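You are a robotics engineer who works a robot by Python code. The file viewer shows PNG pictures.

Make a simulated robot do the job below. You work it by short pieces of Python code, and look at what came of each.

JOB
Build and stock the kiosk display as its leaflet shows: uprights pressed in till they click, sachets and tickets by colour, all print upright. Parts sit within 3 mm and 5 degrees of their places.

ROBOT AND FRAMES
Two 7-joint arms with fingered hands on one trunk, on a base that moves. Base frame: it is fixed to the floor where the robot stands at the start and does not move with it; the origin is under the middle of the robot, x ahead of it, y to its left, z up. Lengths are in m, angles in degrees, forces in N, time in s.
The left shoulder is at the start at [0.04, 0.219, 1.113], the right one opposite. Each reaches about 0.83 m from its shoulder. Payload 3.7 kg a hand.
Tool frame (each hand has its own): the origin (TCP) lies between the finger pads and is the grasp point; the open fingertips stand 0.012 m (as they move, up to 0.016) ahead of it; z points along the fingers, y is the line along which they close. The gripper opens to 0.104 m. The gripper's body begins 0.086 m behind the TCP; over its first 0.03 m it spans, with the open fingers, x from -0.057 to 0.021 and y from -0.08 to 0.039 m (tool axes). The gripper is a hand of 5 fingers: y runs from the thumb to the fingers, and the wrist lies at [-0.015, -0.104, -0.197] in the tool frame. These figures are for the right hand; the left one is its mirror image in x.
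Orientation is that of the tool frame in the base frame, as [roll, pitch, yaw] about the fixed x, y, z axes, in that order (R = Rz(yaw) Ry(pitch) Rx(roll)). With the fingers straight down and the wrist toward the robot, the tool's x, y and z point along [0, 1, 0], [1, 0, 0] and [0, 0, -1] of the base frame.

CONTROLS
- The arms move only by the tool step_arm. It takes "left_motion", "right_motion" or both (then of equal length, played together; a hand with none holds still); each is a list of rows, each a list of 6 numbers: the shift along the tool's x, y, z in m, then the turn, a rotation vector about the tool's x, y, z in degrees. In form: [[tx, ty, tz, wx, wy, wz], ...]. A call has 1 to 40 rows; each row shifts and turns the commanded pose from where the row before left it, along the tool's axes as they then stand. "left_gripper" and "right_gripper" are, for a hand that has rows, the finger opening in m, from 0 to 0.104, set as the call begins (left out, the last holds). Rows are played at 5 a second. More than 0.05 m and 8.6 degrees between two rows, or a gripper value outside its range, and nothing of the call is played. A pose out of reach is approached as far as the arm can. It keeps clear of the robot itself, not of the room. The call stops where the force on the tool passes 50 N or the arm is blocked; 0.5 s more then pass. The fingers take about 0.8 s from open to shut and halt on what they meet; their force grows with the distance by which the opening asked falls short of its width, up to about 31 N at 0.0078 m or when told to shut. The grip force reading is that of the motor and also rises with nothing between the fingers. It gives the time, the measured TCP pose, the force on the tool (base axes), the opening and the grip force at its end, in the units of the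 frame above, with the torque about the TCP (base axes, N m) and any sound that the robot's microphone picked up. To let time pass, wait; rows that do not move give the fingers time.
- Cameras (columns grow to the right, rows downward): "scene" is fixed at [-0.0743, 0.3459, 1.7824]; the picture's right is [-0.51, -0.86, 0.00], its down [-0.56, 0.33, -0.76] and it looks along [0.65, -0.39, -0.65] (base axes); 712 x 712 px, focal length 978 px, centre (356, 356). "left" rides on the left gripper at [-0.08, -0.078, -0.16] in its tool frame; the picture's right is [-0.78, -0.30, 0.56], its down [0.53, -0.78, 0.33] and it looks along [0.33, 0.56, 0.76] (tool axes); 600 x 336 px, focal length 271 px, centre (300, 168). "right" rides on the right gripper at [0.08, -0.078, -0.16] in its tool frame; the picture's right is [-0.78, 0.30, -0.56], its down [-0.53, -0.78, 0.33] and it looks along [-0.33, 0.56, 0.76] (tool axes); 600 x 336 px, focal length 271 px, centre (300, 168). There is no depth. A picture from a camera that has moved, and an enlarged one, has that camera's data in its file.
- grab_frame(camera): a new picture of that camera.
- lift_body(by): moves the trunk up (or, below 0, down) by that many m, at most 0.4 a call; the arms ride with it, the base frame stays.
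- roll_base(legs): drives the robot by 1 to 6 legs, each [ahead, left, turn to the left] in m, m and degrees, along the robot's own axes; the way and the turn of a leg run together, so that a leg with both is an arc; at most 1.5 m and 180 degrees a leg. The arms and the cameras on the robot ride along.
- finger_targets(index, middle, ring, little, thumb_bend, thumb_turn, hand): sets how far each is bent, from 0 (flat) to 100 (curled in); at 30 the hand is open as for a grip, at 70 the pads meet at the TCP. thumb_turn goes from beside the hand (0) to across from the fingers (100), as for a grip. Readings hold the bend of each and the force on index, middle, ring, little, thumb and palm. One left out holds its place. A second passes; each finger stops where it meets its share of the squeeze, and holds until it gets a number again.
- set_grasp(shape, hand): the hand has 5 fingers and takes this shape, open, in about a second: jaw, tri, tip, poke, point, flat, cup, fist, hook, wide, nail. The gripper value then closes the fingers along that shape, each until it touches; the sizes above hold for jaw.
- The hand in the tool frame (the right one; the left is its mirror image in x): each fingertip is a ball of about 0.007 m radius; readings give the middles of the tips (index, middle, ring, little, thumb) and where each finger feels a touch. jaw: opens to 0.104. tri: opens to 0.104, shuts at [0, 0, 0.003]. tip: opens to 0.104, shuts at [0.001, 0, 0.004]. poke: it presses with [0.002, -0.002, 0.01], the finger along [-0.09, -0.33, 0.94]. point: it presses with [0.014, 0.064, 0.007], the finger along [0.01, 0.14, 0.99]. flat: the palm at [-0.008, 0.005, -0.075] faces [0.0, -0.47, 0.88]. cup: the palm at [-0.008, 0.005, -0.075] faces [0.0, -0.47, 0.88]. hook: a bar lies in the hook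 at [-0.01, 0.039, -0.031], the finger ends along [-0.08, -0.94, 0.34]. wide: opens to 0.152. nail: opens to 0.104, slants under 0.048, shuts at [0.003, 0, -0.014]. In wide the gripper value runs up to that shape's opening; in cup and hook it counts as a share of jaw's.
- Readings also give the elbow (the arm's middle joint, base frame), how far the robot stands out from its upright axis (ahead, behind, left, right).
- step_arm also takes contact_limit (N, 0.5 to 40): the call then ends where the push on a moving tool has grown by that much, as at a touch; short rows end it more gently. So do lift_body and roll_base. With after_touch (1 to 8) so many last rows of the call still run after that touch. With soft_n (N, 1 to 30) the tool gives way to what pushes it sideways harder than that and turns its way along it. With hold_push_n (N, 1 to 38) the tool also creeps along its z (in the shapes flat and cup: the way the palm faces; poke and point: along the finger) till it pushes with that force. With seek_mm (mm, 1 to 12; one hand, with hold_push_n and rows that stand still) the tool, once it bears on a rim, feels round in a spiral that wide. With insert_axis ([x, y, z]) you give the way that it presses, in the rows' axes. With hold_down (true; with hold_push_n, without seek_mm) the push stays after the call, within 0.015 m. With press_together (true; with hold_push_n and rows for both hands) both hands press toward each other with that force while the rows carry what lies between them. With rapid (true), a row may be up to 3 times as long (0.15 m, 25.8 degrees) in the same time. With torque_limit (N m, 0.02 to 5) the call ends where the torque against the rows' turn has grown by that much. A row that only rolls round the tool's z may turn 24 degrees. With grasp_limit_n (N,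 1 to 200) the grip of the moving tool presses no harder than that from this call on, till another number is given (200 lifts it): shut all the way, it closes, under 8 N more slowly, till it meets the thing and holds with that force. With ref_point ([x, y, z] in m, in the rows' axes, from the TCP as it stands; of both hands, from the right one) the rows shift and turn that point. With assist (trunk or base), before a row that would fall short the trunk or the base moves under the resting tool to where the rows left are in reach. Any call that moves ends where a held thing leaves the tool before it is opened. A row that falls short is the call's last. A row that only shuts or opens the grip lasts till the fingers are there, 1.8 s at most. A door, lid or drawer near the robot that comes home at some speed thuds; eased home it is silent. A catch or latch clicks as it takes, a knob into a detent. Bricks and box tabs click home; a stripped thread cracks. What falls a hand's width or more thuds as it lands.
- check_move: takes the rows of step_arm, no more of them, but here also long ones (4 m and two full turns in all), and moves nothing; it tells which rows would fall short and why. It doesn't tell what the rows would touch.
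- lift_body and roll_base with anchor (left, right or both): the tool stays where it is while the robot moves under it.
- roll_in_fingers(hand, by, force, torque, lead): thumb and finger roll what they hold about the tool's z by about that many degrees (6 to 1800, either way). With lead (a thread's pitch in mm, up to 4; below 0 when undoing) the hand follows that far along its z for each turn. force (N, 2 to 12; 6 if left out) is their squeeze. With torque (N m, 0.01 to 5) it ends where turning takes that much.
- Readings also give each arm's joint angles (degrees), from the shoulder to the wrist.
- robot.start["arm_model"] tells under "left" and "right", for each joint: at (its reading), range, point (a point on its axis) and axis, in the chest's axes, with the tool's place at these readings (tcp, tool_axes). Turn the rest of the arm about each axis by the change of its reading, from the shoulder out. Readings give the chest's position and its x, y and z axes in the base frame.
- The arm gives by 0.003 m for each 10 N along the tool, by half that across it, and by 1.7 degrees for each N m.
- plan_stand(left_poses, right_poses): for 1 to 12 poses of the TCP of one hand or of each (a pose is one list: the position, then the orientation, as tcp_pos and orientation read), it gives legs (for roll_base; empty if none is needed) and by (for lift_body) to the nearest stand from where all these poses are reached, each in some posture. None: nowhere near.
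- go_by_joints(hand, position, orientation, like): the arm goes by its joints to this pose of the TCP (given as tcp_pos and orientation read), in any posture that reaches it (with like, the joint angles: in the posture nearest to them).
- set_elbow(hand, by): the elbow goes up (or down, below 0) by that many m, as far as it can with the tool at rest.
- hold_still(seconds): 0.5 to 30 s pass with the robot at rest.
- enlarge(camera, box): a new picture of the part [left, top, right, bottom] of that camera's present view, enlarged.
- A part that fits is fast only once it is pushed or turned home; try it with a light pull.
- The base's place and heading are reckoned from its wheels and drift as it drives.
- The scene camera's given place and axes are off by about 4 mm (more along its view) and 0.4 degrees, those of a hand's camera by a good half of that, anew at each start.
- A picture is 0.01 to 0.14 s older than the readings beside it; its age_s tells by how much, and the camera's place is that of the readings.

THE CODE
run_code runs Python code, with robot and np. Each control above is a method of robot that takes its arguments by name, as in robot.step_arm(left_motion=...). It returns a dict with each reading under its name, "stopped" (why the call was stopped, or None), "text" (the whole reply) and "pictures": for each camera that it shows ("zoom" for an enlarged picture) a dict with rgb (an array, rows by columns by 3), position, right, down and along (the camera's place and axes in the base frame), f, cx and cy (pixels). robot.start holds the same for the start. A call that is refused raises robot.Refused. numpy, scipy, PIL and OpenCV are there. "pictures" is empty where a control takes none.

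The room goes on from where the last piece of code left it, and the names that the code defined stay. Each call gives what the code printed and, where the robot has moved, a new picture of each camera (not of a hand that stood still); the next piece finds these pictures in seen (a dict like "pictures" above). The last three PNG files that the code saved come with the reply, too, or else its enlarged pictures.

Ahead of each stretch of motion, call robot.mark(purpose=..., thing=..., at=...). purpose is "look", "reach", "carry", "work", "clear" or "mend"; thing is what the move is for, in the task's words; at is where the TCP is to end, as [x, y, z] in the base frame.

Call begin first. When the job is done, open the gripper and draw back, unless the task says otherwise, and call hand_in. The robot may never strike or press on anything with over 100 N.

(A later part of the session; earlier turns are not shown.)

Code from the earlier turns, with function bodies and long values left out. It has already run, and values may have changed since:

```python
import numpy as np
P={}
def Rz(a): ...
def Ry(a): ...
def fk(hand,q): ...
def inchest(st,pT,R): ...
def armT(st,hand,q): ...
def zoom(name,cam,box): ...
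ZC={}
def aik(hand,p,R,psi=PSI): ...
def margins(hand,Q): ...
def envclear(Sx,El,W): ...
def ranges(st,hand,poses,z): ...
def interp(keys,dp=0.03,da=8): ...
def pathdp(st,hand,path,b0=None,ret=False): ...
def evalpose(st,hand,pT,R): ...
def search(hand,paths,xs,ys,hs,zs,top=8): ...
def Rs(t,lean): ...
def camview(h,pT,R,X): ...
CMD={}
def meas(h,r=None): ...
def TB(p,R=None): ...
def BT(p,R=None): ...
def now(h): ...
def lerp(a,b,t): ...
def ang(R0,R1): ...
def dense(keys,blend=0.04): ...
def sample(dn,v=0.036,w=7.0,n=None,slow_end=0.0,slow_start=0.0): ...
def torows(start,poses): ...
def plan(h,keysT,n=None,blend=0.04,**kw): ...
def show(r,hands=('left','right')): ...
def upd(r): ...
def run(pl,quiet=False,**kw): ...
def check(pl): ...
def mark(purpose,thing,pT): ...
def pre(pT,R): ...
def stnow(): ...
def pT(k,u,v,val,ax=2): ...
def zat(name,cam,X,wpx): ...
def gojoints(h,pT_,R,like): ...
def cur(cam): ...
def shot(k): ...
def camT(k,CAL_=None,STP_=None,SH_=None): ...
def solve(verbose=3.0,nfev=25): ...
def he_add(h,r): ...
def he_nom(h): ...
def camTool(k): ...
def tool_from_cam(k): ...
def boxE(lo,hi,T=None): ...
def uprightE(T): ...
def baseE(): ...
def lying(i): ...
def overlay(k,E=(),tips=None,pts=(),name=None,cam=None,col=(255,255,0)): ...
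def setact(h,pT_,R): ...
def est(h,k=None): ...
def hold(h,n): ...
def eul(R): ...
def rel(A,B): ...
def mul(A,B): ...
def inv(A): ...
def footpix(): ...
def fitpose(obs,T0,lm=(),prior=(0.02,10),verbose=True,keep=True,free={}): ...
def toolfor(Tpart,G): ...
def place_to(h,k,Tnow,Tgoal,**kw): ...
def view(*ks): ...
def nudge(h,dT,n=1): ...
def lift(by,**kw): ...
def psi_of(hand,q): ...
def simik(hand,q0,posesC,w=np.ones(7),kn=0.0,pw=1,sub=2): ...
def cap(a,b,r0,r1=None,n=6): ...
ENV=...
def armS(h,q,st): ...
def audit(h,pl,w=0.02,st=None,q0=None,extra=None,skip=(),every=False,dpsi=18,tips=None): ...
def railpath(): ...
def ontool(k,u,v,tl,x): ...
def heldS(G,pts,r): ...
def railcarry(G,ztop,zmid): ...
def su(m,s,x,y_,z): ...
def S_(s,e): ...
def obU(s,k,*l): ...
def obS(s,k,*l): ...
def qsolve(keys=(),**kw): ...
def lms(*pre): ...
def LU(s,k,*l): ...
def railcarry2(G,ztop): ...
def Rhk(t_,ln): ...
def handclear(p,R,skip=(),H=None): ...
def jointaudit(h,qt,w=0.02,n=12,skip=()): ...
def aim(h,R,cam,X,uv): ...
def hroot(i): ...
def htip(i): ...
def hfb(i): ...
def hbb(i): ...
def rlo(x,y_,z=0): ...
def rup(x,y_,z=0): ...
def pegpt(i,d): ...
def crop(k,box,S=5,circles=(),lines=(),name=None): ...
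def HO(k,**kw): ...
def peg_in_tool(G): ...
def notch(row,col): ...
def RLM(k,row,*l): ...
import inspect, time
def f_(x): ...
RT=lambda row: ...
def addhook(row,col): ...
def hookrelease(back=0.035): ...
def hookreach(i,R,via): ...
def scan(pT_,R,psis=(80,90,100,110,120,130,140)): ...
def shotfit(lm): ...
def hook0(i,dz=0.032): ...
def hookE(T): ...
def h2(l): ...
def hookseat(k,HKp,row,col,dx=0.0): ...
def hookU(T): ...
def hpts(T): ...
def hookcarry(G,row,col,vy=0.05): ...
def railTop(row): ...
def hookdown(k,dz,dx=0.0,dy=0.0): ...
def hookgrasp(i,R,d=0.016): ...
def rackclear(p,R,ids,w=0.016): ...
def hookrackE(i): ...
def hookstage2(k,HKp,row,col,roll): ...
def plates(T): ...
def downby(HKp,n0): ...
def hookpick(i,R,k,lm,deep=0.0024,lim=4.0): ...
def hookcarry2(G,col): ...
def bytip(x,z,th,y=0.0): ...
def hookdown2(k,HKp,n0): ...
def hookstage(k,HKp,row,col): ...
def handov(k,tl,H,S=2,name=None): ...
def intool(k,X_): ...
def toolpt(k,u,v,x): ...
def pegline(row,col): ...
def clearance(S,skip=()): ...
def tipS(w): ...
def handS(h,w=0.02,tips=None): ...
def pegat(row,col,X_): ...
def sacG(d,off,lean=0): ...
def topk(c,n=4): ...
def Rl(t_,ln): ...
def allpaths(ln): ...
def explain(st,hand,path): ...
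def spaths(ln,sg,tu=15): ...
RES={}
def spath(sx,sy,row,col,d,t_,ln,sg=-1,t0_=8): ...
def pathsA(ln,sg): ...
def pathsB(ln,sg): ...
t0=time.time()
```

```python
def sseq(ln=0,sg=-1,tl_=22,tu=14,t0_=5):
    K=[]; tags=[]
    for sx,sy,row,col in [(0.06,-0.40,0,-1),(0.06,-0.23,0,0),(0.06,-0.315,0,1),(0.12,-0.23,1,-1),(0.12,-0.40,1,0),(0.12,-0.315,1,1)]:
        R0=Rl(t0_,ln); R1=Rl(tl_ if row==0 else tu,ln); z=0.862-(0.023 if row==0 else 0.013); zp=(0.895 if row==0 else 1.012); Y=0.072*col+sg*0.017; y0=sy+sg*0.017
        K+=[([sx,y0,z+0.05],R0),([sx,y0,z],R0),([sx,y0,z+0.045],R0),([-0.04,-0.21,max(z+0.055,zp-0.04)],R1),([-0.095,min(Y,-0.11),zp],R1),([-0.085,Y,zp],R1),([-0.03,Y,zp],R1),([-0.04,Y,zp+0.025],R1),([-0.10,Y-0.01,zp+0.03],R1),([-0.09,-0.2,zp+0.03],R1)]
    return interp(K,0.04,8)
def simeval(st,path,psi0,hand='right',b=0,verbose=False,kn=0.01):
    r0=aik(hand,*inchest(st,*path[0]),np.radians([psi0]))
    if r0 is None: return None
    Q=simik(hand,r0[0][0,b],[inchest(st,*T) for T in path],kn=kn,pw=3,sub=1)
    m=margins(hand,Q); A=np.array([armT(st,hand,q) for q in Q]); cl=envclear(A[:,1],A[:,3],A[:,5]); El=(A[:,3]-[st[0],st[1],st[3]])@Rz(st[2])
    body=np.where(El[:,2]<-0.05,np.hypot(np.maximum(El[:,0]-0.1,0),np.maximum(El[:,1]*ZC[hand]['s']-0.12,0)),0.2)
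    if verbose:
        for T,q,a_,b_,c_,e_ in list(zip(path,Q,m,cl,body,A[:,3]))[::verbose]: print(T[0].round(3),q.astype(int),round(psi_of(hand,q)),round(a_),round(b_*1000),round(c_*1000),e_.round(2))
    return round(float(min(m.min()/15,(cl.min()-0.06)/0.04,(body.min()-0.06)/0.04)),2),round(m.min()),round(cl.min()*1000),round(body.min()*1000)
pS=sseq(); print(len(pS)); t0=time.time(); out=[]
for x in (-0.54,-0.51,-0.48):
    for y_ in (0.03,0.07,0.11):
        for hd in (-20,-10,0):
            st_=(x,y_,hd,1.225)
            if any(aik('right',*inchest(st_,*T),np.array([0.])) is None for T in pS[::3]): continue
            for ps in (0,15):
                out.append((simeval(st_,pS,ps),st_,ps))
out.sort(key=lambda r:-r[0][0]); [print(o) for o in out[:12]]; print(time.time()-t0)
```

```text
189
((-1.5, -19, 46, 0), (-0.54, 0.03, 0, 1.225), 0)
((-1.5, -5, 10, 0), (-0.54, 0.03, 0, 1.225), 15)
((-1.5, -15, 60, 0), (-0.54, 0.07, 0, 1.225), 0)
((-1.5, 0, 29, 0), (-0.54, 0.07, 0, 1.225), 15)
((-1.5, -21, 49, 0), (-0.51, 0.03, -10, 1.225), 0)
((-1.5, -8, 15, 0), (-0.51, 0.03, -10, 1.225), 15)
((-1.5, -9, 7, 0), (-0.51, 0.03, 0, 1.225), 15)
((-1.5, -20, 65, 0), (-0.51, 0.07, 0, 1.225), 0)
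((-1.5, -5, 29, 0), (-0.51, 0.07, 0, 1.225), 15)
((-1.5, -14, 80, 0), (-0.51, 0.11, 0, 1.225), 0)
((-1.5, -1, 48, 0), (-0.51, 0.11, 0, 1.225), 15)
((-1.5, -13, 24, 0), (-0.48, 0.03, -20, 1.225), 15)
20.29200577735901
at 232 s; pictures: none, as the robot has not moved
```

```python
print(simeval((-0.51,0.07,-10,1.225) if False else (-0.50,0.06,-8,1.225),pS,10,verbose=3))
```

```text
[ 0.06  -0.417  0.889] [ 37  24   4  66  32 -68 -22] 10 47 41 264 [-0.32 -0.32  1.01]
[ 0.06  -0.417  0.861] [ 35  23   4  63  33 -64 -24] 10 47 42 259 [-0.33 -0.31  1.  ]
[ 0.027 -0.348  0.887] [ 22  19   6  89  28 -67 -14] 11 43 53 220 [-0.38 -0.29  0.96]
[-0.023 -0.245  0.892] [  5  10   2 113  17 -63  -6] 9 31 117 156 [-0.45 -0.23  0.92]
[-0.077 -0.143  0.895] [ -7  -1  -7 126   0 -61  -2] 0 17 199 87 [-0.51 -0.15  0.91]
[-0.058 -0.089  0.895] [ -5  -9 -13 122 -10 -60   0] -7 14 199 42 [-0.49 -0.1   0.91]
[-0.07  -0.094  0.923] [ -4  -9 -13 128 -10 -66  -1] -6 14 199 42 [-0.49 -0.1   0.91]
[-0.093 -0.166  0.925] [ -6   0  -3 133   4 -68  -3] 1 11 182 101 [-0.51 -0.16  0.91]
[-0.03  -0.219  0.911] [  8   6   1 116  12 -73  -4] 6 27 140 135 [-0.43 -0.21  0.92]
[ 0.06  -0.247  0.889] [ 29   7  -1  87  12 -75  -6] 6 30 132 177 [-0.33 -0.23  0.96]
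[ 0.06  -0.247  0.861] [ 27   7  -1  84  12 -70  -7] 6 30 132 171 [-0.34 -0.22  0.96]
[-0.007 -0.222  0.891] [ 10   6   0 110  12 -67  -5] 6 30 139 136 [-0.42 -0.21  0.92]
[-0.077 -0.143  0.895] [ -7  -2  -6 126   0 -61  -3] -1 17 199 84 [-0.51 -0.14  0.91]
[-0.088 -0.048  0.895] [-12 -14 -19 125 -19 -57   0] -13 8 199 12 [-0.53 -0.07  0.92]
[-0.03  -0.017  0.895] [ -2 -20 -19 113 -23 -56   1] -14 3 199 0 [-0.47 -0.05  0.93]
[-0.1   -0.027  0.925] [-13 -18 -24 129 -25 -62   0] -16 5 199 0 [-0.53 -0.05  0.93]
[-0.094 -0.131  0.925] [ -7  -5  -7 133  -2 -67  -5] -5 10 199 64 [-0.51 -0.12  0.91]
[-0.065 -0.222  0.919] [  1   5   4 125  14 -71  -7] 4 19 136 131 [-0.47 -0.2   0.91]
[ 0.01  -0.288  0.901] [ 19  11   6 101  20 -74 -10] 6 35 97 176 [-0.38 -0.25  0.94]
[ 0.06  -0.332  0.864] [ 30  14   4  77  21 -68 -16] 6 37 86 211 [-0.33 -0.27  0.97]
[ 0.06  -0.332  0.884] [ 31  14   4  79  21 -72 -15] 6 38 85 215 [-0.33 -0.27  0.98]
[-0.015 -0.24   0.892] [  8   7   3 111  15 -65  -8] 5 30 127 139 [-0.43 -0.21  0.92]
[-0.077 -0.143  0.895] [ -7  -4  -5 126   0 -61  -5] -3 17 199 74 [-0.51 -0.13  0.91]
[-0.091 -0.044  0.895] [-14 -17 -19 125 -20 -56  -2] -16 6 199 0 [-0.53 -0.06  0.93]
[-0.085  0.055  0.895] [-18 -29 -30 114 -40 -49   4] -27 -6 199 0 [-0.54  0.01  0.96]
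[-0.04   0.055  0.92 ] [ -7 -32 -26 110 -38 -54   2] -25 -10 199 0 [-0.49  0.02  0.96]
[-0.099  0.01   0.925] [-16 -25 -28 125 -32 -58  -1] -23 -2 199 0 [-0.54 -0.01  0.95]
[-0.094 -0.095  0.925] [-10 -13 -12 132 -10 -65  -7] -12 9 199 19 [-0.52 -0.08  0.92]
[-0.09  -0.2    0.925] [ -5   0   4 131  11 -69 -10] -1 12 155 99 [-0.5  -0.16  0.91]
[ 0.015 -0.224  0.912] [ 17   1   3 106   9 -74  -9] -1 25 156 121 [-0.38 -0.19  0.93]
[ 0.12  -0.247  0.899] [ 40   2   2  70   8 -70 -10] 0 26 157 196 [-0.28 -0.21  1.  ]
[ 0.12  -0.247  0.871] [ 39   2   1  67   9 -65 -11] 0 26 156 191 [-0.28 -0.21  0.99]
[ 0.056 -0.232  0.925] [ 28   2   2  94   9 -78  -8] 0 26 155 157 [-0.33 -0.2   0.96]
[-0.04  -0.21   0.972] [ 15   2   3 123   9 -89  -6] 0 20 155 119 [-0.39 -0.19  0.93]
[-0.081 -0.135  1.002] [ 14  -4  -9 135  -2 -99   0] 1 9 199 80 [-0.39 -0.15  0.92]
[-0.058 -0.089  1.012] [ 18  -8 -16 129 -10 -98   3] 3 14 199 71 [-0.37 -0.12  0.94]
[-0.07  -0.094  1.039] [  22   -9  -16  133   -9 -106    2] 3 9 199 85 [-0.35 -0.12  0.94]
[-0.093 -0.166  1.042] [  21   -3   -2  139    2 -109   -4] -1 5 189 107 [-0.36 -0.16  0.94]
[-0.043 -0.248  1.01 ] [  24    2   10  123   13 -100  -11] -5 15 136 145 [-0.35 -0.2   0.95]
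[ 0.027 -0.321  0.963] [ 31   8  14  97  17 -86 -18] -5 28 110 190 [-0.32 -0.24  0.97]
[ 0.097 -0.393  0.915] [ 44  14  14  62  19 -70 -27] -6 37 93 246 [-0.28 -0.28  1.02]
[ 0.12  -0.417  0.849] [ 52  16  14  35  22 -54 -37] -8 34 88 270 [-0.26 -0.29  1.06]
[ 0.097 -0.387  0.905] [ 43  13  13  62  19 -69 -27] -5 37 94 242 [-0.28 -0.27  1.02]
[ 0.029 -0.299  0.939] [ 27   6  12  98  15 -82 -17] -4 29 120 169 [-0.34 -0.22  0.96]
[-0.04  -0.21   0.972] [ 16  -1   5 123   7 -90 -10] -4 20 165 102 [-0.39 -0.17  0.93]
[-0.081 -0.135  1.002] [ 13  -7  -7 135  -4 -98  -4] -3 9 199 60 [-0.39 -0.13  0.93]
[-0.088 -0.048  1.012] [ 12 -14 -24 133 -20 -99   2] 0 8 199 24 [-0.4  -0.08  0.93]
[-0.03  -0.017  1.012] [ 19 -18 -24 119 -21 -93   6] 1 5 199 56 [-0.36 -0.07  0.95]
[-0.1   -0.027  1.042] [  16  -18  -29  134  -25 -106    3] 2 5 199 39 [-0.38 -0.07  0.95]
[-0.094 -0.131  1.042] [  19  -11   -7  139   -7 -109   -6] -5 5 199 71 [-0.36 -0.11  0.94]
[-0.064 -0.217  1.024] [  23   -4    9  130    6 -104  -14] -10 10 163 112 [-0.35 -0.16  0.94]
[ 0.015 -0.266  0.97 ] [ 28   0  12 106   9 -90 -18] -9 23 153 148 [-0.32 -0.19  0.96]
[ 0.094 -0.316  0.917] [ 39   4  13  75  10 -75 -22] -9 27 142 201 [-0.28 -0.22  1.  ]
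[ 0.12  -0.332  0.849] [ 43   6  14  55  12 -60 -26] -9 29 135 217 [-0.27 -0.23  1.01]
[ 0.093 -0.312  0.907] [ 38   4  13  75  10 -73 -22] -9 27 143 196 [-0.29 -0.22  0.99]
[ 0.013 -0.251  0.946] [ 24  -2  11 107   8 -85 -17] -9 21 161 125 [-0.34 -0.17  0.95]
[-0.054 -0.185  0.982] [ 15  -8   4 128   1 -93 -13] -9 15 190 67 [-0.38 -0.13  0.93]
[-0.095 -0.11   1.012] [  12  -14  -10  138  -12 -100   -8] -8 6 199 25 [-0.4  -0.09  0.93]
[-0.089 -0.011  1.012] [  9 -21 -29 130 -28 -96   1] -4 1 199 2 [-0.41 -0.04  0.94]
[-0.058  0.055  1.012] [ 12 -27 -34 117 -34 -91   8] -3 -5 199 15 [-0.39 -0.02  0.96]
[-0.07   0.05   1.039] [ 14 -29 -35 120 -35 -97   6] -2 -6 199 24 [-0.38 -0.01  0.97]
[-0.097 -0.025  1.042] [  13  -23  -27  134  -29 -103   -2] -5 -1 199 23 [-0.39 -0.04  0.95]
[-0.093 -0.13   1.042] [  19  -17   -4  138  -11 -107  -13] -11 5 199 57 [-0.36 -0.08  0.95]
(-1.5, -10, 40, 0)
at 232 s; pictures: none, as the robot has not moved
```

```python
PS2=np.radians(np.arange(60,175,5.))
def prof(st,p_,R_):
    r_=aik('right',*inchest(st,p_,R_),PS2)
    if r_ is None: return None
    Q,el,W=r_; c=np.array([st[0],st[1],st[3]]); Rb=Rz(st[2]); cl=envclear(ZC['right']['S']@Rb.T+c,el@Rb.T+c,W@Rb.T+c)
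    return np.minimum(margins('right',Q[:,1]),(cl-0.06)*400),Q[:,1]
def keyposes(ln,sg,tl_=22,tu=14,t0_=8):
    o_=sg*0.017; K={}
    for sx in (0.06,0.12):
        for sy in (-0.23,-0.40): K['p%d/%d'%(sx*1000,sy*1000)]=([sx,sy+o_,0.84 if sx<0.1 else 0.85],Rl(t0_,ln))
    for row,zp,t_ in ((0,0.895,tl_),(1,1.012,tu)):
        for col in (1,-1): K['h%d%+d'%(row,col)]=([-0.08,0.072*col+o_,zp],Rl(t_,ln))
    K['via0']=([-0.09,-0.15,0.9],Rl(tl_,ln)); K['via1']=([-0.08,-0.15,1.0],Rl(tu,ln))
    return K
def score(st,K):
    M=[]
    for p_,R_ in K.values():
        r_=prof(st,np.array(p_),R_)
        if r_ is None: return None
        M.append(r_[0])
    M=np.array(M); j=M.min(0).argmax(); return round(M.min(0)[j],1),round(np.degrees(PS2[j])),round(M.max(1).min(),1),M[:,j].round().astype(int).tolist()
t0=time.time()
for ln,sg in ((0,-1),(-15,1),(-28,1)):
    K=keyposes(ln,sg); out=[]
    for x in np.arange(-0.56,-0.37,0.03):
        for y_ in np.arange(0.06,0.28,0.03):
            for hd in (-45,-30,-15,0,15):
                for z in (1.06,1.14,1.22):
                    s_=score((x,y_,hd,z),K)
                    if s_: out.append((s_,(round(x,2),round(y_,2),hd,z)))
    out.sort(key=lambda r:-r[0][0]); print(ln,list(K)); [print('  ',o) for o in out[:6]]
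print(time.time()-t0)
```

```text
0 ['p60/-230', 'p60/-400', 'p120/-230', 'p120/-400', 'h0+1', 'h0-1', 'h1+1', 'h1-1', 'via0', 'via1']
   ((np.float64(-7.3), 120, np.float64(-3.9), [-4, -7, 7, 11, -2, -7, 8, 4, -6, 4]), (np.float64(-0.38), np.float64(0.18), -30, 1.06))
   ((np.float64(-8.9), 60, np.float64(-8.9), [3, -6, 2, 11, -8, -4, -9, -7, 1, -5]), (np.float64(-0.44), np.float64(0.21), 0, 1.14))
   ((np.float64(-8.9), 135, np.float64(-8.9), [0, -7, 10, 8, 6, 0, 15, 7, -9, 4]), (np.float64(-0.41), np.float64(0.15), -30, 1.06))
   ((np.float64(-9.1), 65, np.float64(-7.0), [0, -4, 6, 11, 4, -8, -7, -9, -8, -7]), (np.float64(-0.5), np.float64(0.18), 15, 1.22))
   ((np.float64(-9.1), 75, np.float64(-8.9), [2, -1, 5, 11, 3, -9, -9, -6, -8, -3]), (np.float64(-0.38), np.float64(0.21), -15, 1.22))
   ((np.float64(-9.2), 65, np.float64(-9.2), [1, -8, 3, 11, -8, -5, -9, -8, 0, -6]), (np.float64(-0.38), np.float64(0.21), -15, 1.14))
-15 ['p60/-230', 'p60/-400', 'p120/-230', 'p120/-400', 'h0+1', 'h0-1', 'h1+1', 'h1-1', 'via0', 'via1']
   ((np.float64(4.4), 125, np.float64(6.5), [18, 5, 27, 20, 11, 7, 17, 16, 4, 14]), (np.float64(-0.38), np.float64(0.18), -45, 1.06))
   ((np.float64(3.2), 100, np.float64(3.2), [18, 11, 16, 15, 6, 3, 4, 12, 7, 13]), (np.float64(-0.41), np.float64(0.24), -30, 1.06))
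   ((np.float64(2.9), 100, np.float64(3.5), [15, 6, 20, 23, 7, 3, 5, 13, 3, 10]), (np.float64(-0.47), np.float64(0.24), -15, 1.06))
   ((np.float64(1.7), 125, np.float64(2.3), [18, 3, 22, 18, 8, 2, 17, 11, 2, 12]), (np.float64(-0.41), np.float64(0.21), -30, 1.06))
   ((np.float64(0.9), 135, np.float64(1.3), [12, 1, 16, 10, 17, 8, 25, 17, 4, 13]), (np.float64(-0.44), np.float64(0.18), -30, 1.06))
   ((np.float64(0.9), 145, np.float64(1.9), [13, 2, 15, 7, 2, 6, 14, 16, 1, 17]), (np.float64(-0.38), np.float64(0.15), -45, 1.06))
-28 ['p60/-230', 'p60/-400', 'p120/-230', 'p120/-400', 'h0+1', 'h0-1', 'h1+1', 'h1-1', 'via0', 'via1']
   ((np.float64(7.4), 135, np.float64(10.2), [16, 9, 18, 7, 10, 17, 16, 24, 10, 22]), (np.float64(-0.47), np.float64(0.18), -30, 1.06))
   ((np.float64(4.2), 125, np.float64(4.7), [16, 5, 20, 5, 7, 12, 9, 19, 4, 10]), (np.float64(-0.5), np.float64(0.18), -15, 1.06))
   ((np.float64(2.9), 125, np.float64(3.9), [28, 3, 25, 13, 7, 8, 10, 15, 3, 18]), (np.float64(-0.38), np.float64(0.21), -45, 1.06))
   ((np.float64(2.7), 115, np.float64(4.7), [23, 3, 28, 17, 6, 10, 7, 18, 5, 12]), (np.float64(-0.5), np.float64(0.24), -15, 1.06))
   ((np.float64(2.5), 135, np.float64(5.6), [13, 5, 16, 2, 14, 10, 18, 17, 5, 16]), (np.float64(-0.44), np.float64(0.21), -30, 1.06))
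   ((np.float64(2.3), 140, np.float64(2.3), [13, 2, 15, 7, 3, 12, 12, 19, 7, 15]), (np.float64(-0.44), np.float64(0.15), -30, 1.06))
30.684712648391724
at 232 s; pictures: none, as the robot has not moved
```

```python
PS3=np.radians(np.arange(-30,65,5.))
def prof0(st,p_,R_):
    r_=aik('right',*inchest(st,p_,R_),PS3)
    if r_ is None: return None
    Q,el,W=r_; c=np.array([st[0],st[1],st[3]]); Rb=Rz(st[2]); cl=envclear(ZC['right']['S']@Rb.T+c,el@Rb.T+c,W@Rb.T+c)
    body=np.hypot(np.maximum(el[:,0]-0.1,0),np.maximum(-el[:,1]-0.12,0))
    return np.minimum(np.minimum(margins('right',Q[:,0]),(cl-0.06)*400),(body-0.06)*400),Q[:,0]
def score0(st,K):
    M=[]
    for p_,R_ in K.values():
        r_=prof0(st,np.array(p_),R_)
        if r_ is None: return None
        M.append(r_[0])
    M=np.array(M); j=M.min(0).argmax(); return float(round(M.min(0)[j],1)),round(np.degrees(PS3[j])),float(round(M.max(1).min(),1)),M[:,j].round().astype(int).tolist()
def chest_from_shoulder(sx,sy,hd,z): 
    c=np.array([sx,sy,0])-Rz(hd)@np.array([0.0376,-0.2179,0]); return (round(float(c[0]),3),round(float(c[1]),3),hd,z)
t0=time.time()
for ln,sg,t0_ in ((0,-1,0),(0,-1,10),(-15,1,10)):
    K=keyposes(ln,sg,t0_=t0_); out=[]
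    for x in np.arange(-0.58,-0.43,0.02):
        for y_ in np.arange(-0.22,-0.05,0.02):
            for hd in (0,15,30,45):
                for z in (1.16,1.225):
                    st_=chest_from_shoulder(x,y_,hd,z)
                    if st_[1]<-0.02: continue
                    s_=score0(st_,K)
                    if s_: out.append((s_,st_,(round(float(x),2),round(float(y_),2))))
    out.sort(key=lambda r:-r[0][0]); print(ln,t0_,list(K)); [print('  ',o) for o in out[:6]]
print(time.time()-t0)
```

```text
0 0 ['p60/-230', 'p60/-400', 'p120/-230', 'p120/-400', 'h0+1', 'h0-1', 'h1+1', 'h1-1', 'via0', 'via1']
   ((3.8, -5, 6.3, [32, 4, 36, 12, 11, 15, 14, 6, 12, 7]), (-0.661, -0.013, 45, 1.225), (-0.48, -0.14))
   ((2.3, -5, 2.3, [33, 5, 36, 12, 9, 12, 13, 2, 8, 3]), (-0.641, -0.013, 45, 1.225), (-0.46, -0.14))
   ((1.8, 5, 1.8, [33, 4, 37, 12, 12, 11, 6, 2, 10, 3]), (-0.553, 0.081, 15, 1.225), (-0.46, -0.12))
   ((1.8, -5, 1.8, [40, 9, 44, 12, 2, 11, 8, 2, 10, 3]), (-0.602, 0.05, 30, 1.225), (-0.46, -0.12))
   ((1.8, -5, 1.8, [37, 9, 41, 12, 10, 11, 12, 2, 8, 3]), (-0.641, 0.007, 45, 1.225), (-0.46, -0.12))
   ((1.7, 0, 2.3, [30, 2, 34, 12, 9, 12, 12, 2, 9, 3]), (-0.602, 0.03, 30, 1.225), (-0.46, -0.14))
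0 10 ['p60/-230', 'p60/-400', 'p120/-230', 'p120/-400', 'h0+1', 'h0-1', 'h1+1', 'h1-1', 'via0', 'via1']
   ((5.8, -5, 5.8, [38, 6, 43, 10, 14, 14, 13, 6, 13, 8]), (-0.661, 0.027, 45, 1.225), (-0.48, -0.1))
   ((5.4, -5, 5.8, [40, 7, 46, 10, 5, 14, 13, 6, 14, 8]), (-0.622, 0.07, 30, 1.225), (-0.48, -0.1))
   ((5.3, 0, 5.7, [39, 5, 44, 10, 6, 14, 5, 6, 14, 8]), (-0.573, 0.101, 15, 1.225), (-0.48, -0.1))
   ((4.5, -10, 7.8, [39, 5, 43, 10, 7, 14, 17, 10, 15, 11]), (-0.681, 0.007, 45, 1.225), (-0.5, -0.12))
   ((4.2, -10, 5.9, [39, 6, 44, 10, 4, 9, 16, 6, 9, 7]), (-0.661, 0.007, 45, 1.225), (-0.48, -0.12))
   ((3.2, -15, 7.8, [43, 6, 47, 10, 8, 14, 10, 3, 13, 5]), (-0.701, 0.007, 45, 1.16), (-0.52, -0.12))
-15 10 ['p60/-230', 'p60/-400', 'p120/-230', 'p120/-400', 'h0+1', 'h0-1', 'h1+1', 'h1-1', 'via0', 'via1']
   ((16.4, -5, 19.1, [50, 16, 51, 21, 18, 26, 19, 17, 23, 19]), (-0.721, 0.007, 45, 1.225), (-0.54, -0.12))
   ((14.9, -5, 15.2, [50, 23, 57, 22, 15, 23, 16, 15, 20, 15]), (-0.701, 0.047, 45, 1.225), (-0.52, -0.08))
   ((13.6, -5, 14.9, [48, 20, 57, 29, 14, 24, 17, 15, 19, 15]), (-0.701, 0.027, 45, 1.225), (-0.52, -0.1))
   ((13.2, 5, 15.2, [50, 19, 55, 22, 16, 23, 13, 14, 20, 15]), (-0.662, 0.09, 30, 1.225), (-0.52, -0.08))
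   ((13.1, -5, 19.3, [49, 13, 51, 21, 18, 25, 19, 17, 23, 19]), (-0.721, -0.013, 45, 1.225), (-0.54, -0.14))
   ((13.1, 0, 14.8, [47, 13, 50, 22, 20, 25, 14, 13, 19, 15]), (-0.701, 0.007, 45, 1.225), (-0.52, -0.12))
18.340904474258423
at 232 s; pictures: none, as the robot has not moved
```

```python
k=cur('right'); zoom('r71door','right',[440,0,600,90])
def floorE(c,r_=0.31,z=0.0): 
    Q=[np.array([c[0]+r_*np.cos(a),c[1]+r_*np.sin(a),z]) for a in np.linspace(0,6.2832,40)]; return list(zip(Q[:-1],Q[1:]))
E=floorE((-0.665,0.075))+[(np.array([-0.315,-0.36,z]),np.array([-1.1,-0.36,z])) for z in (0,0.5,0.9,1.0)]+[(np.array([x,-0.36,0]),np.array([x,-0.36,1.0])) for x in (-0.315,-0.5,-0.7)]
overlay(k,E,name='a.png'); 
print([k for k in P if k[0]=='r' and P[k]['f']<300])
overlay('scene0',E,name='b.png'); view('r71door')
```

```text
['right0', 'r1', 'r_cur', 'r2']
at 232 s; pictures: a.png, b.png, v_r71door.png
```

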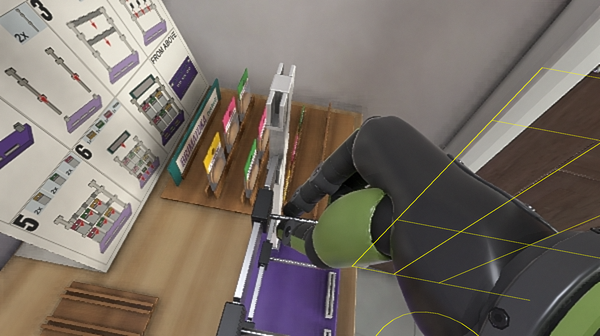

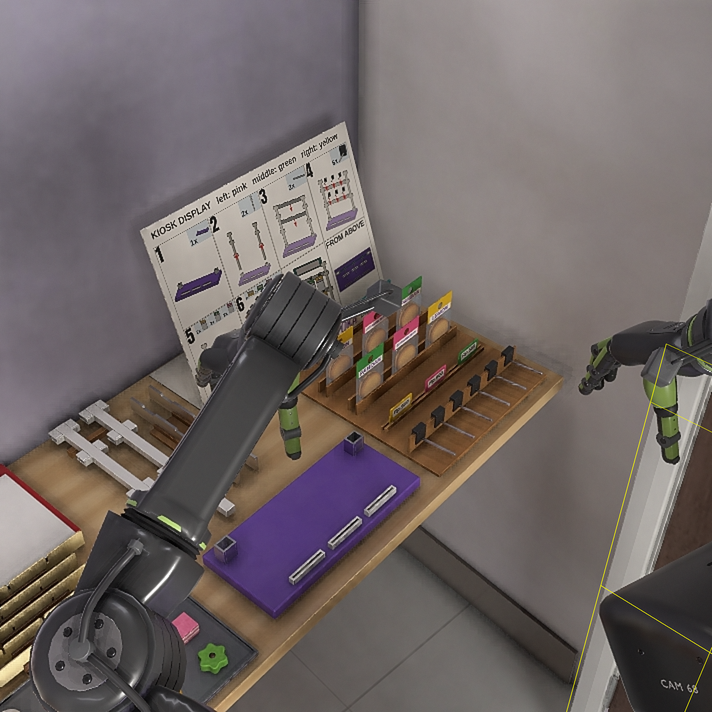

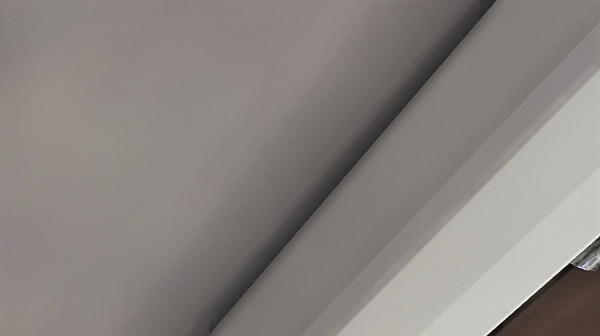

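```python
def sacbox(row,col):
    c=pegat(row,col,-0.035)*1000-[0,0,3.5]; return ([-37,c[1]-29,c[2]-18.5],[-33,c[1]+29,c[2]+13.5]),([-41,c[1]-28,c[2]-77],[-29,c[1]+28,c[2]-18.5])
ENV0=dict(ENV)
for row in (0,1):
    for t_,d,off,ln in ([(20,24,-17,-15),(22,22,-16,-15),(25,22,-16,-15),(22,22,-16,-25),(18,24,-16,-25)] if row==0 else [(12,13,-17,-15),(15,13,-16,-15),(18,13,-16,-15),(15,13,-16,-25)]):
        for col in (1,-1):
            ENV.clear(); ENV.update(ENV0)
            for r2 in range(row+1):
                for c2 in (-1,0,1):
                    if r2<row or c2<col: ENV['card%d%+d'%(r2,c2)],ENV['body%d%+d'%(r2,c2)]=sacbox(r2,c2)
            G_=sacG(d/1000,off/1000,ln); res_={}
            for X_,w,dz in ((-0.072,0.002,0),(-0.055,0.002,0),(-0.035,0.002,0),(-0.035,0.010,-0.003)):
                p_,R_=toolfor((pegat(row,col,X_)+[0,0,dz],Ry(-t_)),G_); H=tipS(w); c=clearance(np.c_[p_+H[:,:3]@R_.T,H[:,3]])
                for k,v in c.items(): res_[k]=min(v,res_.get(k,9))
            print(row,col,(t_,d,off,ln),{k:float(v) for k,v in topk(res_,5).items()})
for r2 in (0,1):
    for c2 in (-1,0,1): ENV['card%d%+d'%(r2,c2)],ENV['body%d%+d'%(r2,c2)]=sacbox(r2,c2)
for t_,ln in ((0,-15),(5,-15),(10,-15),(15,-15),(5,-30),(10,-30),(0,-45),(5,-45),(10,0)):
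    print('ticket',t_,ln,[{k:float(v) for k,v in topk(clearance(np.c_[np.array([-0.092,0.072*c2,z])+tipS(0.008)[:,:3]@Rl(t_,ln).T,tipS(0.008)[:,3]],skip=('base',)),1).items()} for c2 in (1,0,-1) for z in (0.808,0.82)])
ENV.clear(); ENV.update(ENV0)
pS=sseq(-15,1,22,15,10)
for sh in ((-0.52,-0.09),(-0.54,-0.11),(-0.53,-0.07)):
    for hd in (25,35,45):
        st_=chest_from_shoulder(*sh,hd,1.225)
        if any(aik('right',*inchest(st_,*T),np.array([0.])) is None for T in pS): print(st_,'out of reach'); continue
        print(st_,[simeval(st_,pS,ps) for ps in (-5,5,12)])
```

```text
0 1 (20, 24, -17, -15) {'pg1+1': -0.2, 'upL': 0.4, 'railLo': 6.3, 'pg0+1': 8.3, 'hk0+1': 8.7}
0 -1 (20, 24, -17, -15) {'pg1-1': -0.2, 'railLo': 6.3, 'pg0-1': 8.3, 'hk0-1': 8.7, 'pg1+0': 16.5}
0 1 (22, 22, -16, -15) {'pg1+1': -0.7, 'upL': 2.4, 'pg0+1': 7.1, 'railLo': 7.9, 'hk0+1': 8.9}
0 -1 (22, 22, -16, -15) {'pg1-1': -0.7, 'pg0-1': 7.1, 'railLo': 7.9, 'hk0-1': 8.9, 'pg1+0': 17.8}
0 1 (25, 22, -16, -15) {'pg1+1': 1.6, 'upL': 4.2, 'pg0+1': 7.2, 'hk0+1': 8.8, 'railLo': 9.0}
0 -1 (25, 22, -16, -15) {'pg1-1': 1.6, 'pg0-1': 7.2, 'hk0-1': 8.8, 'railLo': 9.0, 'pg1+0': 20.8}
0 1 (22, 22, -16, -25) {'upL': 0.8, 'pg1+1': 5.8, 'railLo': 7.0, 'pg0+1': 7.7, 'hk0+1': 8.9}
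0 -1 (22, 22, -16, -25) {'pg1-1': 5.8, 'railLo': 7.0, 'pg0-1': 7.7, 'hk0-1': 8.9, 'pg1+0': 14.3}
0 1 (18, 24, -16, -25) {'upL': -1.9, 'railLo': 4.5, 'pg1+1': 5.9, 'pg0+1': 8.4, 'hk0+1': 8.5}
0 -1 (18, 24, -16, -25) {'railLo': 4.5, 'pg1-1': 5.9, 'pg0-1': 8.4, 'hk0-1': 8.5, 'pg1+0': 12.6}
1 1 (12, 13, -17, -15) {'upL': -1.6, 'pg1+1': 6.2, 'railUp': 8.6, 'hk1+1': 10.0, 'card1+0': 48.7}
1 -1 (12, 13, -17, -15) {'pg1-1': 6.2, 'railUp': 8.6, 'hk1-1': 10.0, 'upR': 23.2, 'hk1+0': 28.5}
1 1 (15, 13, -16, -15) {'upL': 0.7, 'pg1+1': 5.3, 'railUp': 9.7, 'hk1+1': 10.1, 'card1+0': 48.0}
1 -1 (15, 13, -16, -15) {'pg1-1': 5.3, 'railUp': 9.7, 'hk1-1': 10.1, 'upR': 25.5, 'hk1+0': 30.2}
1 1 (18, 13, -16, -15) {'upL': 2.8, 'pg1+1': 5.3, 'railUp': 10.8, 'hk1+1': 11.0, 'card1+0': 47.9}
1 -1 (18, 13, -16, -15) {'pg1-1': 5.3, 'railUp': 10.8, 'hk1-1': 11.0, 'upR': 28.8, 'hk1+0': 31.1}
1 1 (15, 13, -16, -25) {'upL': -0.5, 'pg1+1': 5.4, 'railUp': 9.0, 'hk1+1': 11.0, 'card1+0': 50.6}
1 -1 (15, 13, -16, -25) {'pg1-1': 5.4, 'railUp': 9.0, 'hk1-1': 11.0, 'hk1+0': 24.7, 'pg1+0': 32.0}
ticket 0 -15 [{'pg0+1': -6.6}, {'pg0+1': -10.1}, {'pg0+0': -6.6}, {'pg0+0': -10.1}, {'pg0-1': -6.6}, {'pg0-1': -10.1}]
ticket 5 -15 [{'pg0+1': -2.8}, {'pg0+1': -6.9}, {'pg0+0': -2.8}, {'pg0+0': -6.9}, {'pg0-1': -2.8}, {'pg0-1': -6.9}]
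ticket 10 -15 [{'pg0+1': 3.7}, {'pg0+1': -0.5}, {'pg0+0': 3.7}, {'pg0+0': -0.5}, {'pg0-1': 3.7}, {'pg0-1': -0.5}]
ticket 15 -15 [{'pg0+1': 9.3}, {'pg0+1': 6.8}, {'pg0+0': 9.3}, {'pg0+0': 6.8}, {'pg0-1': 9.3}, {'pg0-1': 6.8}]
ticket 5 -30 [{'pg0+1': -6.0}, {'pg0+1': -5.3}, {'pg0+0': -6.0}, {'pg0+0': -5.3}, {'pg0-1': -6.0}, {'pg0-1': -5.3}]
ticket 10 -30 [{'pg0+1': 0.5}, {'pg0+1': 2.1}, {'pg0+0': 0.5}, {'pg0+0': 2.1}, {'pg0-1': 0.5}, {'pg0-1': 2.1}]
ticket 0 -45 [{'body0+1': 12.1}, {'pg0+1': 6.9}, {'body0+1': 10.0}, {'pg0+1': 4.8}, {'body0+0': 10.0}, {'pg0+0': 4.8}]
ticket 5 -45 [{'pg0+1': 12.7}, {'pg0+1': 8.6}, {'pg0+0': 12.7}, {'pg0+1': 7.2}, {'pg0-1': 12.7}, {'pg0+0': 7.2}]
ticket 10 0 [{'pg0+1': 3.8}, {'pg0+1': 0.4}, {'pg0+0': 3.8}, {'pg0+0': 0.4}, {'pg0-1': 3.8}, {'pg0-1': 0.4}]
(-0.646, 0.092, 25, 1.225) [(-1.5, -20, 117, 0), (-1.5, -9, 100, 0), (-1.5, -2, 87, 0)]
(-0.676, 0.067, 35, 1.225) [(-1.5, -16, 114, 0), (-1.5, -7, 97, 0), (-1.44, 0, 84, 2)]
(-0.701, 0.037, 45, 1.225) [(-1.13, -12, 112, 15), (-1.09, -4, 94, 17), (-0.96, 2, 81, 21)]
(-0.666, 0.072, 25, 1.225) [(-1.5, -15, 108, 0), (-1.5, -5, 91, 0), (-1.33, 2, 78, 7)]
(-0.696, 0.047, 35, 1.225) [(-1.18, -12, 106, 13), (-1.12, -2, 88, 15), (-0.81, 5, 75, 27)]
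(-0.721, 0.017, 45, 1.225) [(-0.69, -7, 103, 32), (-0.61, 1, 85, 36), (-0.32, 7, 73, 47)]
(-0.656, 0.112, 25, 1.225) out of reach
(-0.686, 0.087, 35, 1.225) out of reach
(-0.711, 0.057, 45, 1.225) out of reach
at 232 s; pictures: none, as the robot has not moved
```

```python
JOBS=[dict(nm='green sachet',sx=0.06,sy=-0.23,row=0,col=0,ln=8,sg=-1,d=0.023,t=20,t0=3),
dict(nm='yellow sachet',sx=0.12,sy=-0.23,row=0,col=-1,ln=8,sg=-1,d=0.023,t=20,t0=3),
dict(nm='pink sachet',sx=0.06,sy=-0.315,row=0,col=1,ln=8,sg=-1,d=0.023,t=20,t0=3),
dict(nm='pink sachet',sx=0.12,sy=-0.315,row=1,col=1,ln=0,sg=-1,d=0.013,t=14,t0=8),
dict(nm='green sachet',sx=0.12,sy=-0.40,row=1,col=0,ln=-18,sg=1,d=0.013,t=14,t0=8),
dict(nm='yellow sachet',sx=0.06,sy=-0.40,row=1,col=-1,ln=-18,sg=1,d=0.013,t=14,t0=5)]
def sseq2(tick=True):
    K=[]
    for J in JOBS:
        sx,sy,row,col,ln,sg=[J[k] for k in ('sx','sy','row','col','ln','sg')]
        R0=Rl(J['t0'],ln); R1=Rl(J['t'],ln); z=0.862-J['d']; zp=(0.895 if row==0 else 1.012); Y=0.072*col+sg*0.017; y0=sy+sg*0.017
        K+=[([sx,y0,z+0.05],R0),([sx,y0,z],R0),([sx,y0,z+0.045],R0),([-0.04,-0.21,max(z+0.055,zp-0.04)],R1),([-0.095,min(Y,-0.11),zp],R1),([-0.085,Y,zp],R1),([-0.03,Y,zp],R1),([-0.04,Y,zp+0.025],R1),([-0.10,Y-0.01,zp+0.03],R1),([-0.08,-0.2,zp+0.03],R1)]
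    if tick:
        for sy,col,ln in ((-0.23,-1,0),(-0.40,0,-15),(-0.315,1,0)):
            R0=Rl(5,ln); R1=Rl(13,ln); K+=[([0,sy,0.83],R0),([0,sy,0.793],R0),([0,sy,0.82],R0),([-0.10,-0.18,0.835],R1),([-0.10,0.072*col,0.83],R1),([-0.092,0.072*col,0.805],R1),([-0.11,0.072*col,0.83],R1),([-0.10,-0.18,0.835],R1)]
    return interp(K,0.045,8)
pS=sseq2(); t0=time.time(); out=[]
for sh in ((-0.50,-0.08),(-0.50,-0.12),(-0.52,-0.10),(-0.52,-0.13),(-0.54,-0.14)):
    for hd in (15,30,45):
        st_=chest_from_shoulder(*sh,hd,1.225)
        if any(aik('right',*inchest(st_,*T),np.array([0.])) is None for T in pS): print(st_,'out of reach'); continue
        print(sh,st_,[simeval(st_,pS,ps) for ps in (5,15,25)])
print(time.time()-t0)
```

```text
(-0.5, -0.08) (-0.593, 0.121, 15, 1.225) [(-1.5, -3, 70, 0), (-0.72, -7, 31, 86), (-1.5, -8, 0, 149)]
(-0.5, -0.08) (-0.642, 0.09, 30, 1.225) [(-0.93, -6, 55, 23), (-1.82, -27, 1, 92), (-1.81, -27, 0, 140)]
(-0.5, -0.08) (-0.681, 0.047, 45, 1.225) [(-1.5, -5, 71, 0), (-0.67, -8, 33, 77), (-1.34, 3, 7, 124)]
(-0.5, -0.12) (-0.593, 0.081, 15, 1.225) [(-1.5, -8, 68, 0), (-1.27, -6, 36, 9), (-1.5, -10, 0, 104)]
(-0.5, -0.12) (-0.642, 0.05, 30, 1.225) [(-1.5, -4, 58, 0), (-1.06, -9, 17, 57), (-1.5, -10, 0, 125)]
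(-0.5, -0.12) (-0.681, 0.007, 45, 1.225) [(-1.5, -5, 64, 0), (-0.81, -9, 30, 28), (-1.5, -10, 0, 111)]
(-0.52, -0.1) (-0.613, 0.101, 15, 1.225) [(-1.38, -1, 58, 5), (-0.86, -5, 26, 94), (-1.5, -6, 0, 154)]
(-0.52, -0.1) (-0.662, 0.07, 30, 1.225) [(-0.68, -4, 33, 58), (-1.67, -25, 0, 118), (-2.48, -37, 0, 157)]
(-0.52, -0.1) (-0.701, 0.027, 45, 1.225) [(-0.58, -5, 37, 63), (-1.44, -2, 2, 112), (-1.5, 2, 0, 149)]
(-0.52, -0.13) (-0.613, 0.071, 15, 1.225) [(-1.5, -2, 57, 0), (-0.83, -4, 27, 38), (-1.5, -7, 0, 117)]
(-0.52, -0.13) (-0.662, 0.04, 30, 1.225) [(-1.33, -2, 40, 7), (-1.5, -7, 0, 94), (-1.84, -28, 0, 151)]
(-0.52, -0.13) (-0.701, -0.003, 45, 1.225) [(-1.08, -3, 42, 17), (-1.5, -7, 0, 98), (-1.88, -28, 0, 147)]
(-0.54, -0.14) (-0.633, 0.061, 15, 1.225) [(-1.5, 2, 46, 0), (-1.06, -2, 18, 65), (-1.5, -4, 0, 130)]
(-0.54, -0.14) (-0.682, 0.03, 30, 1.225) [(-1.0, -2, 20, 64), (-1.5, -4, 0, 125), (-6.04, -91, 0, 169)]
(-0.54, -0.14) (-0.721, -0.013, 45, 1.225) [(-1.45, -4, 2, 86), (-1.5, 3, 0, 133), (-1.5, -4, 0, 168)]
37.78407168388367
at 232 s; pictures: none, as the robot has not moved
```

```python
def trip(J):
    sx,sy,row,col,ln,sg=[J[k] for k in ('sx','sy','row','col','ln','sg')]
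    R0=Rl(J['t0'],ln); R1=Rl(J['t'],ln); z=0.862-J['d']; zp=(0.895 if row==0 else 1.012); Y=0.072*col+sg*0.017; y0=sy+sg*0.017
    return interp([([sx,y0,z],R0),([sx,y0,z+0.045],R0),([-0.035,-0.21,max(z+0.055,zp-0.04)],R1),([-0.085,min(Y,-0.11),zp],R1),([-0.078,Y,zp],R1),([-0.03,Y,zp],R1),([-0.04,Y,zp+0.02],R1),([-0.085,Y-0.01,zp+0.025],R1)],0.05,9)
TR=[trip(J) for J in JOBS]
for sy,col,ln in ((-0.23,-1,0),(-0.40,0,-15),(-0.315,1,0)):
    R0=Rl(5,ln); R1=Rl(13,ln); TR.append(interp([([0,sy,0.793],R0),([0,sy,0.82],R0),([-0.10,-0.18,0.835],R1),([-0.10,0.072*col,0.83],R1),([-0.092,0.072*col,0.805],R1)],0.05,9))
t0=time.time(); out=[]
for sh in ((-0.50,-0.08),(-0.50,-0.12),(-0.52,-0.10),(-0.52,-0.14),(-0.54,-0.14)):
    for hd in (10,25,40):
        st_=chest_from_shoulder(*sh,hd,1.225)
        if any(aik('right',*inchest(st_,*p[0]),np.array([0.])) is None for p in TR): print(st_,'out of reach'); continue
        best=[max((simeval(st_,p,ps),ps) for ps in (-10,0,8,16,24,32)) for p in TR]
        print(sh,st_,min(b[0][0] for b in best),[(b[0][1:],b[1]) for b in best])
print(time.time()-t0)
```

```text
(-0.5, -0.08) (-0.575, 0.128, 10, 1.225) -0.21 [((15, 110, 113), 16), ((16, 134, 117), 0), ((17, 76, 65), 16), ((9, 152, 92), -10), ((6, 142, 110), 0), ((9, 128, 113), 0), ((24, 136, 123), 16), ((15, 57, 52), 24), ((19, 61, 70), 32)]
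(-0.5, -0.08) (-0.626, 0.102, 25, 1.225) -0.18 [((15, 105, 116), 16), ((16, 130, 127), 0), ((17, 73, 68), 16), ((8, 144, 138), -10), ((9, 158, 107), -10), ((9, 143, 110), -10), ((24, 129, 124), 16), ((15, 53, 56), 24), ((19, 57, 76), 32)]
(-0.5, -0.08) (-0.669, 0.063, 40, 1.225) -0.25 [((15, 103, 112), 16), ((16, 130, 120), 0), ((16, 73, 68), 16), ((7, 140, 171), -10), ((9, 154, 142), -10), ((9, 138, 145), -10), ((24, 123, 120), 16), ((15, 50, 62), 24), ((14, 65, 54), 24)]
(-0.5, -0.12) (-0.575, 0.088, 10, 1.225) -0.55 [((16, 94, 93), 16), ((15, 110, 132), 8), ((18, 41, 73), 24), ((7, 116, 112), 0), ((8, 126, 86), 0), ((10, 111, 91), 0), ((24, 119, 110), 16), ((13, 38, 38), 24), ((16, 41, 54), 32)]
(-0.5, -0.12) (-0.626, 0.062, 25, 1.225) -0.67 [((15, 86, 102), 16), ((15, 122, 105), 0), ((13, 55, 46), 16), ((9, 132, 113), -10), ((10, 141, 90), -10), ((10, 127, 93), -10), ((24, 109, 116), 16), ((14, 33, 49), 24), ((18, 36, 66), 32)]
(-0.5, -0.12) (-0.669, 0.023, 40, 1.225) -0.77 [((15, 81, 104), 16), ((15, 119, 105), 0), ((14, 51, 55), 16), ((9, 127, 151), -10), ((10, 135, 128), -10), ((10, 121, 132), -10), ((24, 99, 116), 16), ((16, 29, 62), 24), ((14, 45, 51), 24)]
(-0.52, -0.1) (-0.595, 0.108, 10, 1.225) -0.29 [((19, 102, 117), 16), ((19, 127, 122), 0), ((19, 68, 71), 16), ((11, 140, 100), -10), ((8, 131, 116), 0), ((11, 119, 113), 0), ((28, 128, 126), 16), ((17, 49, 61), 24), ((20, 53, 77), 32)]
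(-0.52, -0.1) (-0.646, 0.082, 25, 1.225) -0.4 [((19, 96, 128), 16), ((19, 119, 142), 0), ((20, 62, 85), 16), ((10, 131, 149), -10), ((12, 146, 120), -10), ((14, 133, 115), -10), ((27, 121, 134), 16), ((18, 44, 73), 24), ((16, 61, 60), 24)]
(-0.52, -0.1) (-0.689, 0.043, 40, 1.225) -0.18 [((19, 110, 102), 8), ((19, 117, 142), 0), ((20, 62, 90), 16), ((9, 125, 186), -10), ((10, 141, 157), -10), ((13, 127, 152), -10), ((28, 115, 135), 16), ((13, 53, 53), 16), ((18, 57, 75), 24)]
(-0.52, -0.14) (-0.595, 0.068, 10, 1.225) -0.76 [((20, 85, 96), 16), ((18, 100, 135), 8), ((14, 51, 43), 16), ((10, 105, 117), 0), ((10, 116, 95), 0), ((12, 102, 95), 0), ((26, 110, 112), 16), ((15, 30, 46), 24), ((17, 34, 60), 32)]
(-0.52, -0.14) (-0.646, 0.042, 25, 1.225) -0.74 [((19, 98, 79), 8), ((18, 111, 117), 0), ((16, 44, 62), 16), ((12, 121, 123), -10), ((13, 129, 104), -10), ((15, 117, 102), -10), ((27, 98, 126), 16), ((11, 38, 30), 16), ((15, 41, 50), 24)]
(-0.52, -0.14) (-0.689, 0.003, 40, 1.225) -0.66 [((20, 92, 92), 8), ((18, 105, 124), 0), ((12, 57, 45), 8), ((11, 115, 162), -10), ((13, 123, 142), -10), ((14, 110, 141), -10), ((22, 113, 103), 8), ((14, 34, 52), 16), ((12, 51, 43), 16)]
(-0.54, -0.14) (-0.615, 0.068, 10, 1.225) -0.71 [((24, 83, 107), 16), ((22, 116, 113), 0), ((17, 51, 61), 16), ((12, 123, 99), -10), ((11, 115, 114), 0), ((13, 101, 108), 0), ((27, 112, 120), 16), ((17, 31, 58), 24), ((14, 49, 42), 24)]
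(-0.54, -0.14) (-0.666, 0.042, 25, 1.225) -0.53 [((22, 97, 97), 8), ((22, 101, 146), 0), ((14, 62, 52), 8), ((13, 113, 147), -10), ((14, 126, 125), -10), ((17, 115, 117), -10), ((23, 122, 106), 8), ((14, 39, 48), 16), ((18, 43, 67), 24)]
(-0.54, -0.14) (-0.709, 0.003, 40, 1.225) -0.43 [((24, 92, 113), 8), ((22, 120, 118), -10), ((17, 58, 73), 8), ((12, 105, 189), -10), ((13, 121, 165), -10), ((15, 109, 155), -10), ((25, 115, 120), 8), ((11, 48, 43), 8), ((16, 52, 65), 16)]
35.241082429885864
at 232 s; pictures: none, as the robot has not moved
```

```python
ST2=chest_from_shoulder(-0.515,-0.095,20,1.225); st=stnow(); print(ST2,st)
def fromchest(st,p,R): return np.array([st[0],st[1],0])+Rz(st[2])@np.array([p[0],p[1],0])+[0,0,p[2]],Rz(st[2])@R
def jpath(h,q0,qt,st,w=0.016,n=13,skip=(),pr=True):
    HS=handS(h,w); c=np.array([st[0],st[1],st[3]]); Rb=Rz(st[2]); worst=(999,'')
    for t in np.linspace(0,1,n):
        q=np.array(q0)+(np.array(qt)-q0)*t; p,R,_,_=fk(h,q); p=Rb@p+c; R=Rb@R
        a_=clearance(armS(h,q,st),skip); k=min(a_,key=a_.get); hc=handclear(p,R,skip,HS); worst=min(worst,(hc[1],hc[0]),(round(a_[k]*1000),k))
        if pr: print('  ',p.round(3),hc,(k,round(a_[k]*1000)))
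    return worst
setact('right',*lerp(now('right'),tool_from_cam('r71'),0.7))
s=BT(*CMD['right']); e1=(s[0]-s[1][:,2]*0.03+[-0.004,0,0],s[1])
for tgt in ([-0.16,-0.09,1.03],[-0.19,-0.10,1.0]):
    pr=hold('right',2)+plan('right',[(e1[0],e1[1],0.02),(np.array(tgt),s[1])],v=0.03,slow_start=0.02)
    q1=audit('right',pr,w=0.016,skip=('pg1-1',),dpsi=10)
    for rel_ in ((0.40,-0.25,0.92),(0.37,-0.28,0.90)):
        pc,Rc=fromchest(st,rel_,Rz(-20)@Rl(5,5)); r0=aik('right',*inchest(st,pc,Rc),np.radians([8.])); qt=r0[0][0,0]
        print(tgt,rel_,pc.round(3),qt.astype(int),jpath('right',q1,qt,st,pr=False))
jpath('right',q1,qt,st)
```

```text
(-0.625, 0.097, 20, 1.225) (np.float64(-0.4506785810481787), np.float64(0.2548672185553904), np.float64(-32.03819415617118), np.float64(1.221))
audit: joint margin (11, 7) end q [ 105   30 -112  132 -123  104   -2] psi 116 {'hand/hk1-1': (8, 0), 'hand/railUp': (10, 0), 'hand/upR': (17, 0), 'hand/hk1+0': (31, 0), 'hand/pg1+0': (33, 0), 'arm/door': (52, 8)}
[-0.16, -0.09, 1.03] (0.4, -0.25, 0.92) [-0.244 -0.169  0.92 ] [  0   8   0 136  -2 -95  22] (63, 'door')
[-0.16, -0.09, 1.03] (0.37, -0.28, 0.9) [-0.286 -0.179  0.9  ] [ -8   8   8 138   2 -89  19] (63, 'door')
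audit: joint margin (6, 10) end q [ 102   33 -117  137 -129  103    1] psi 116 {'hand/hk1-1': (8, 0), 'hand/railUp': (10, 0), 'hand/upR': (17, 0), 'hand/hk1+0': (31, 0), 'hand/pg1+0': (33, 0), 'arm/door': (41, 10)}
[-0.19, -0.1, 1.0] (0.4, -0.25, 0.92) [-0.244 -0.169  0.92 ] [  0   8   0 136  -2 -95  22] (51, 'door')
[-0.19, -0.1, 1.0] (0.37, -0.28, 0.9) [-0.286 -0.179  0.9  ] [ -8   8   8 138   2 -89  19] (51, 'door')
   [-0.19 -0.1   1.  ] ('pg1-1', 113) ('door', 51)
   [-0.2    0.021  0.959] ('pg0+0', 131) ('door', 55)
   [-0.221  0.143  0.973] ('pg1+1', 154) ('door', 62)
   [-0.24  0.24  1.04] ('pg1+1', 146) ('door', 73)
   [-0.243  0.287  1.142] ('pg1+1', 150) ('door', 87)
   [-0.224  0.276  1.249] ('pg1+1', 158) ('door', 104)
   [-0.188  0.208  1.329] ('pg1+1', 167) ('door', 124)
   [-0.145  0.101  1.358] ('pg1+1', 173) ('door', 148)
   [-0.113 -0.017  1.326] ('pg1+1', 176) ('door', 175)
   [-0.107 -0.119  1.239] ('upR', 167) ('door', 203)
   [-0.135 -0.184  1.121] ('upR', 128) ('pg1-1', 221)
   [-0.197 -0.203  0.999] ('door', 141) ('door', 215)
   [-0.285 -0.178  0.9  ] ('door', 118) ('door', 195)
at 232 s; pictures: none, as the robot has not moved
```

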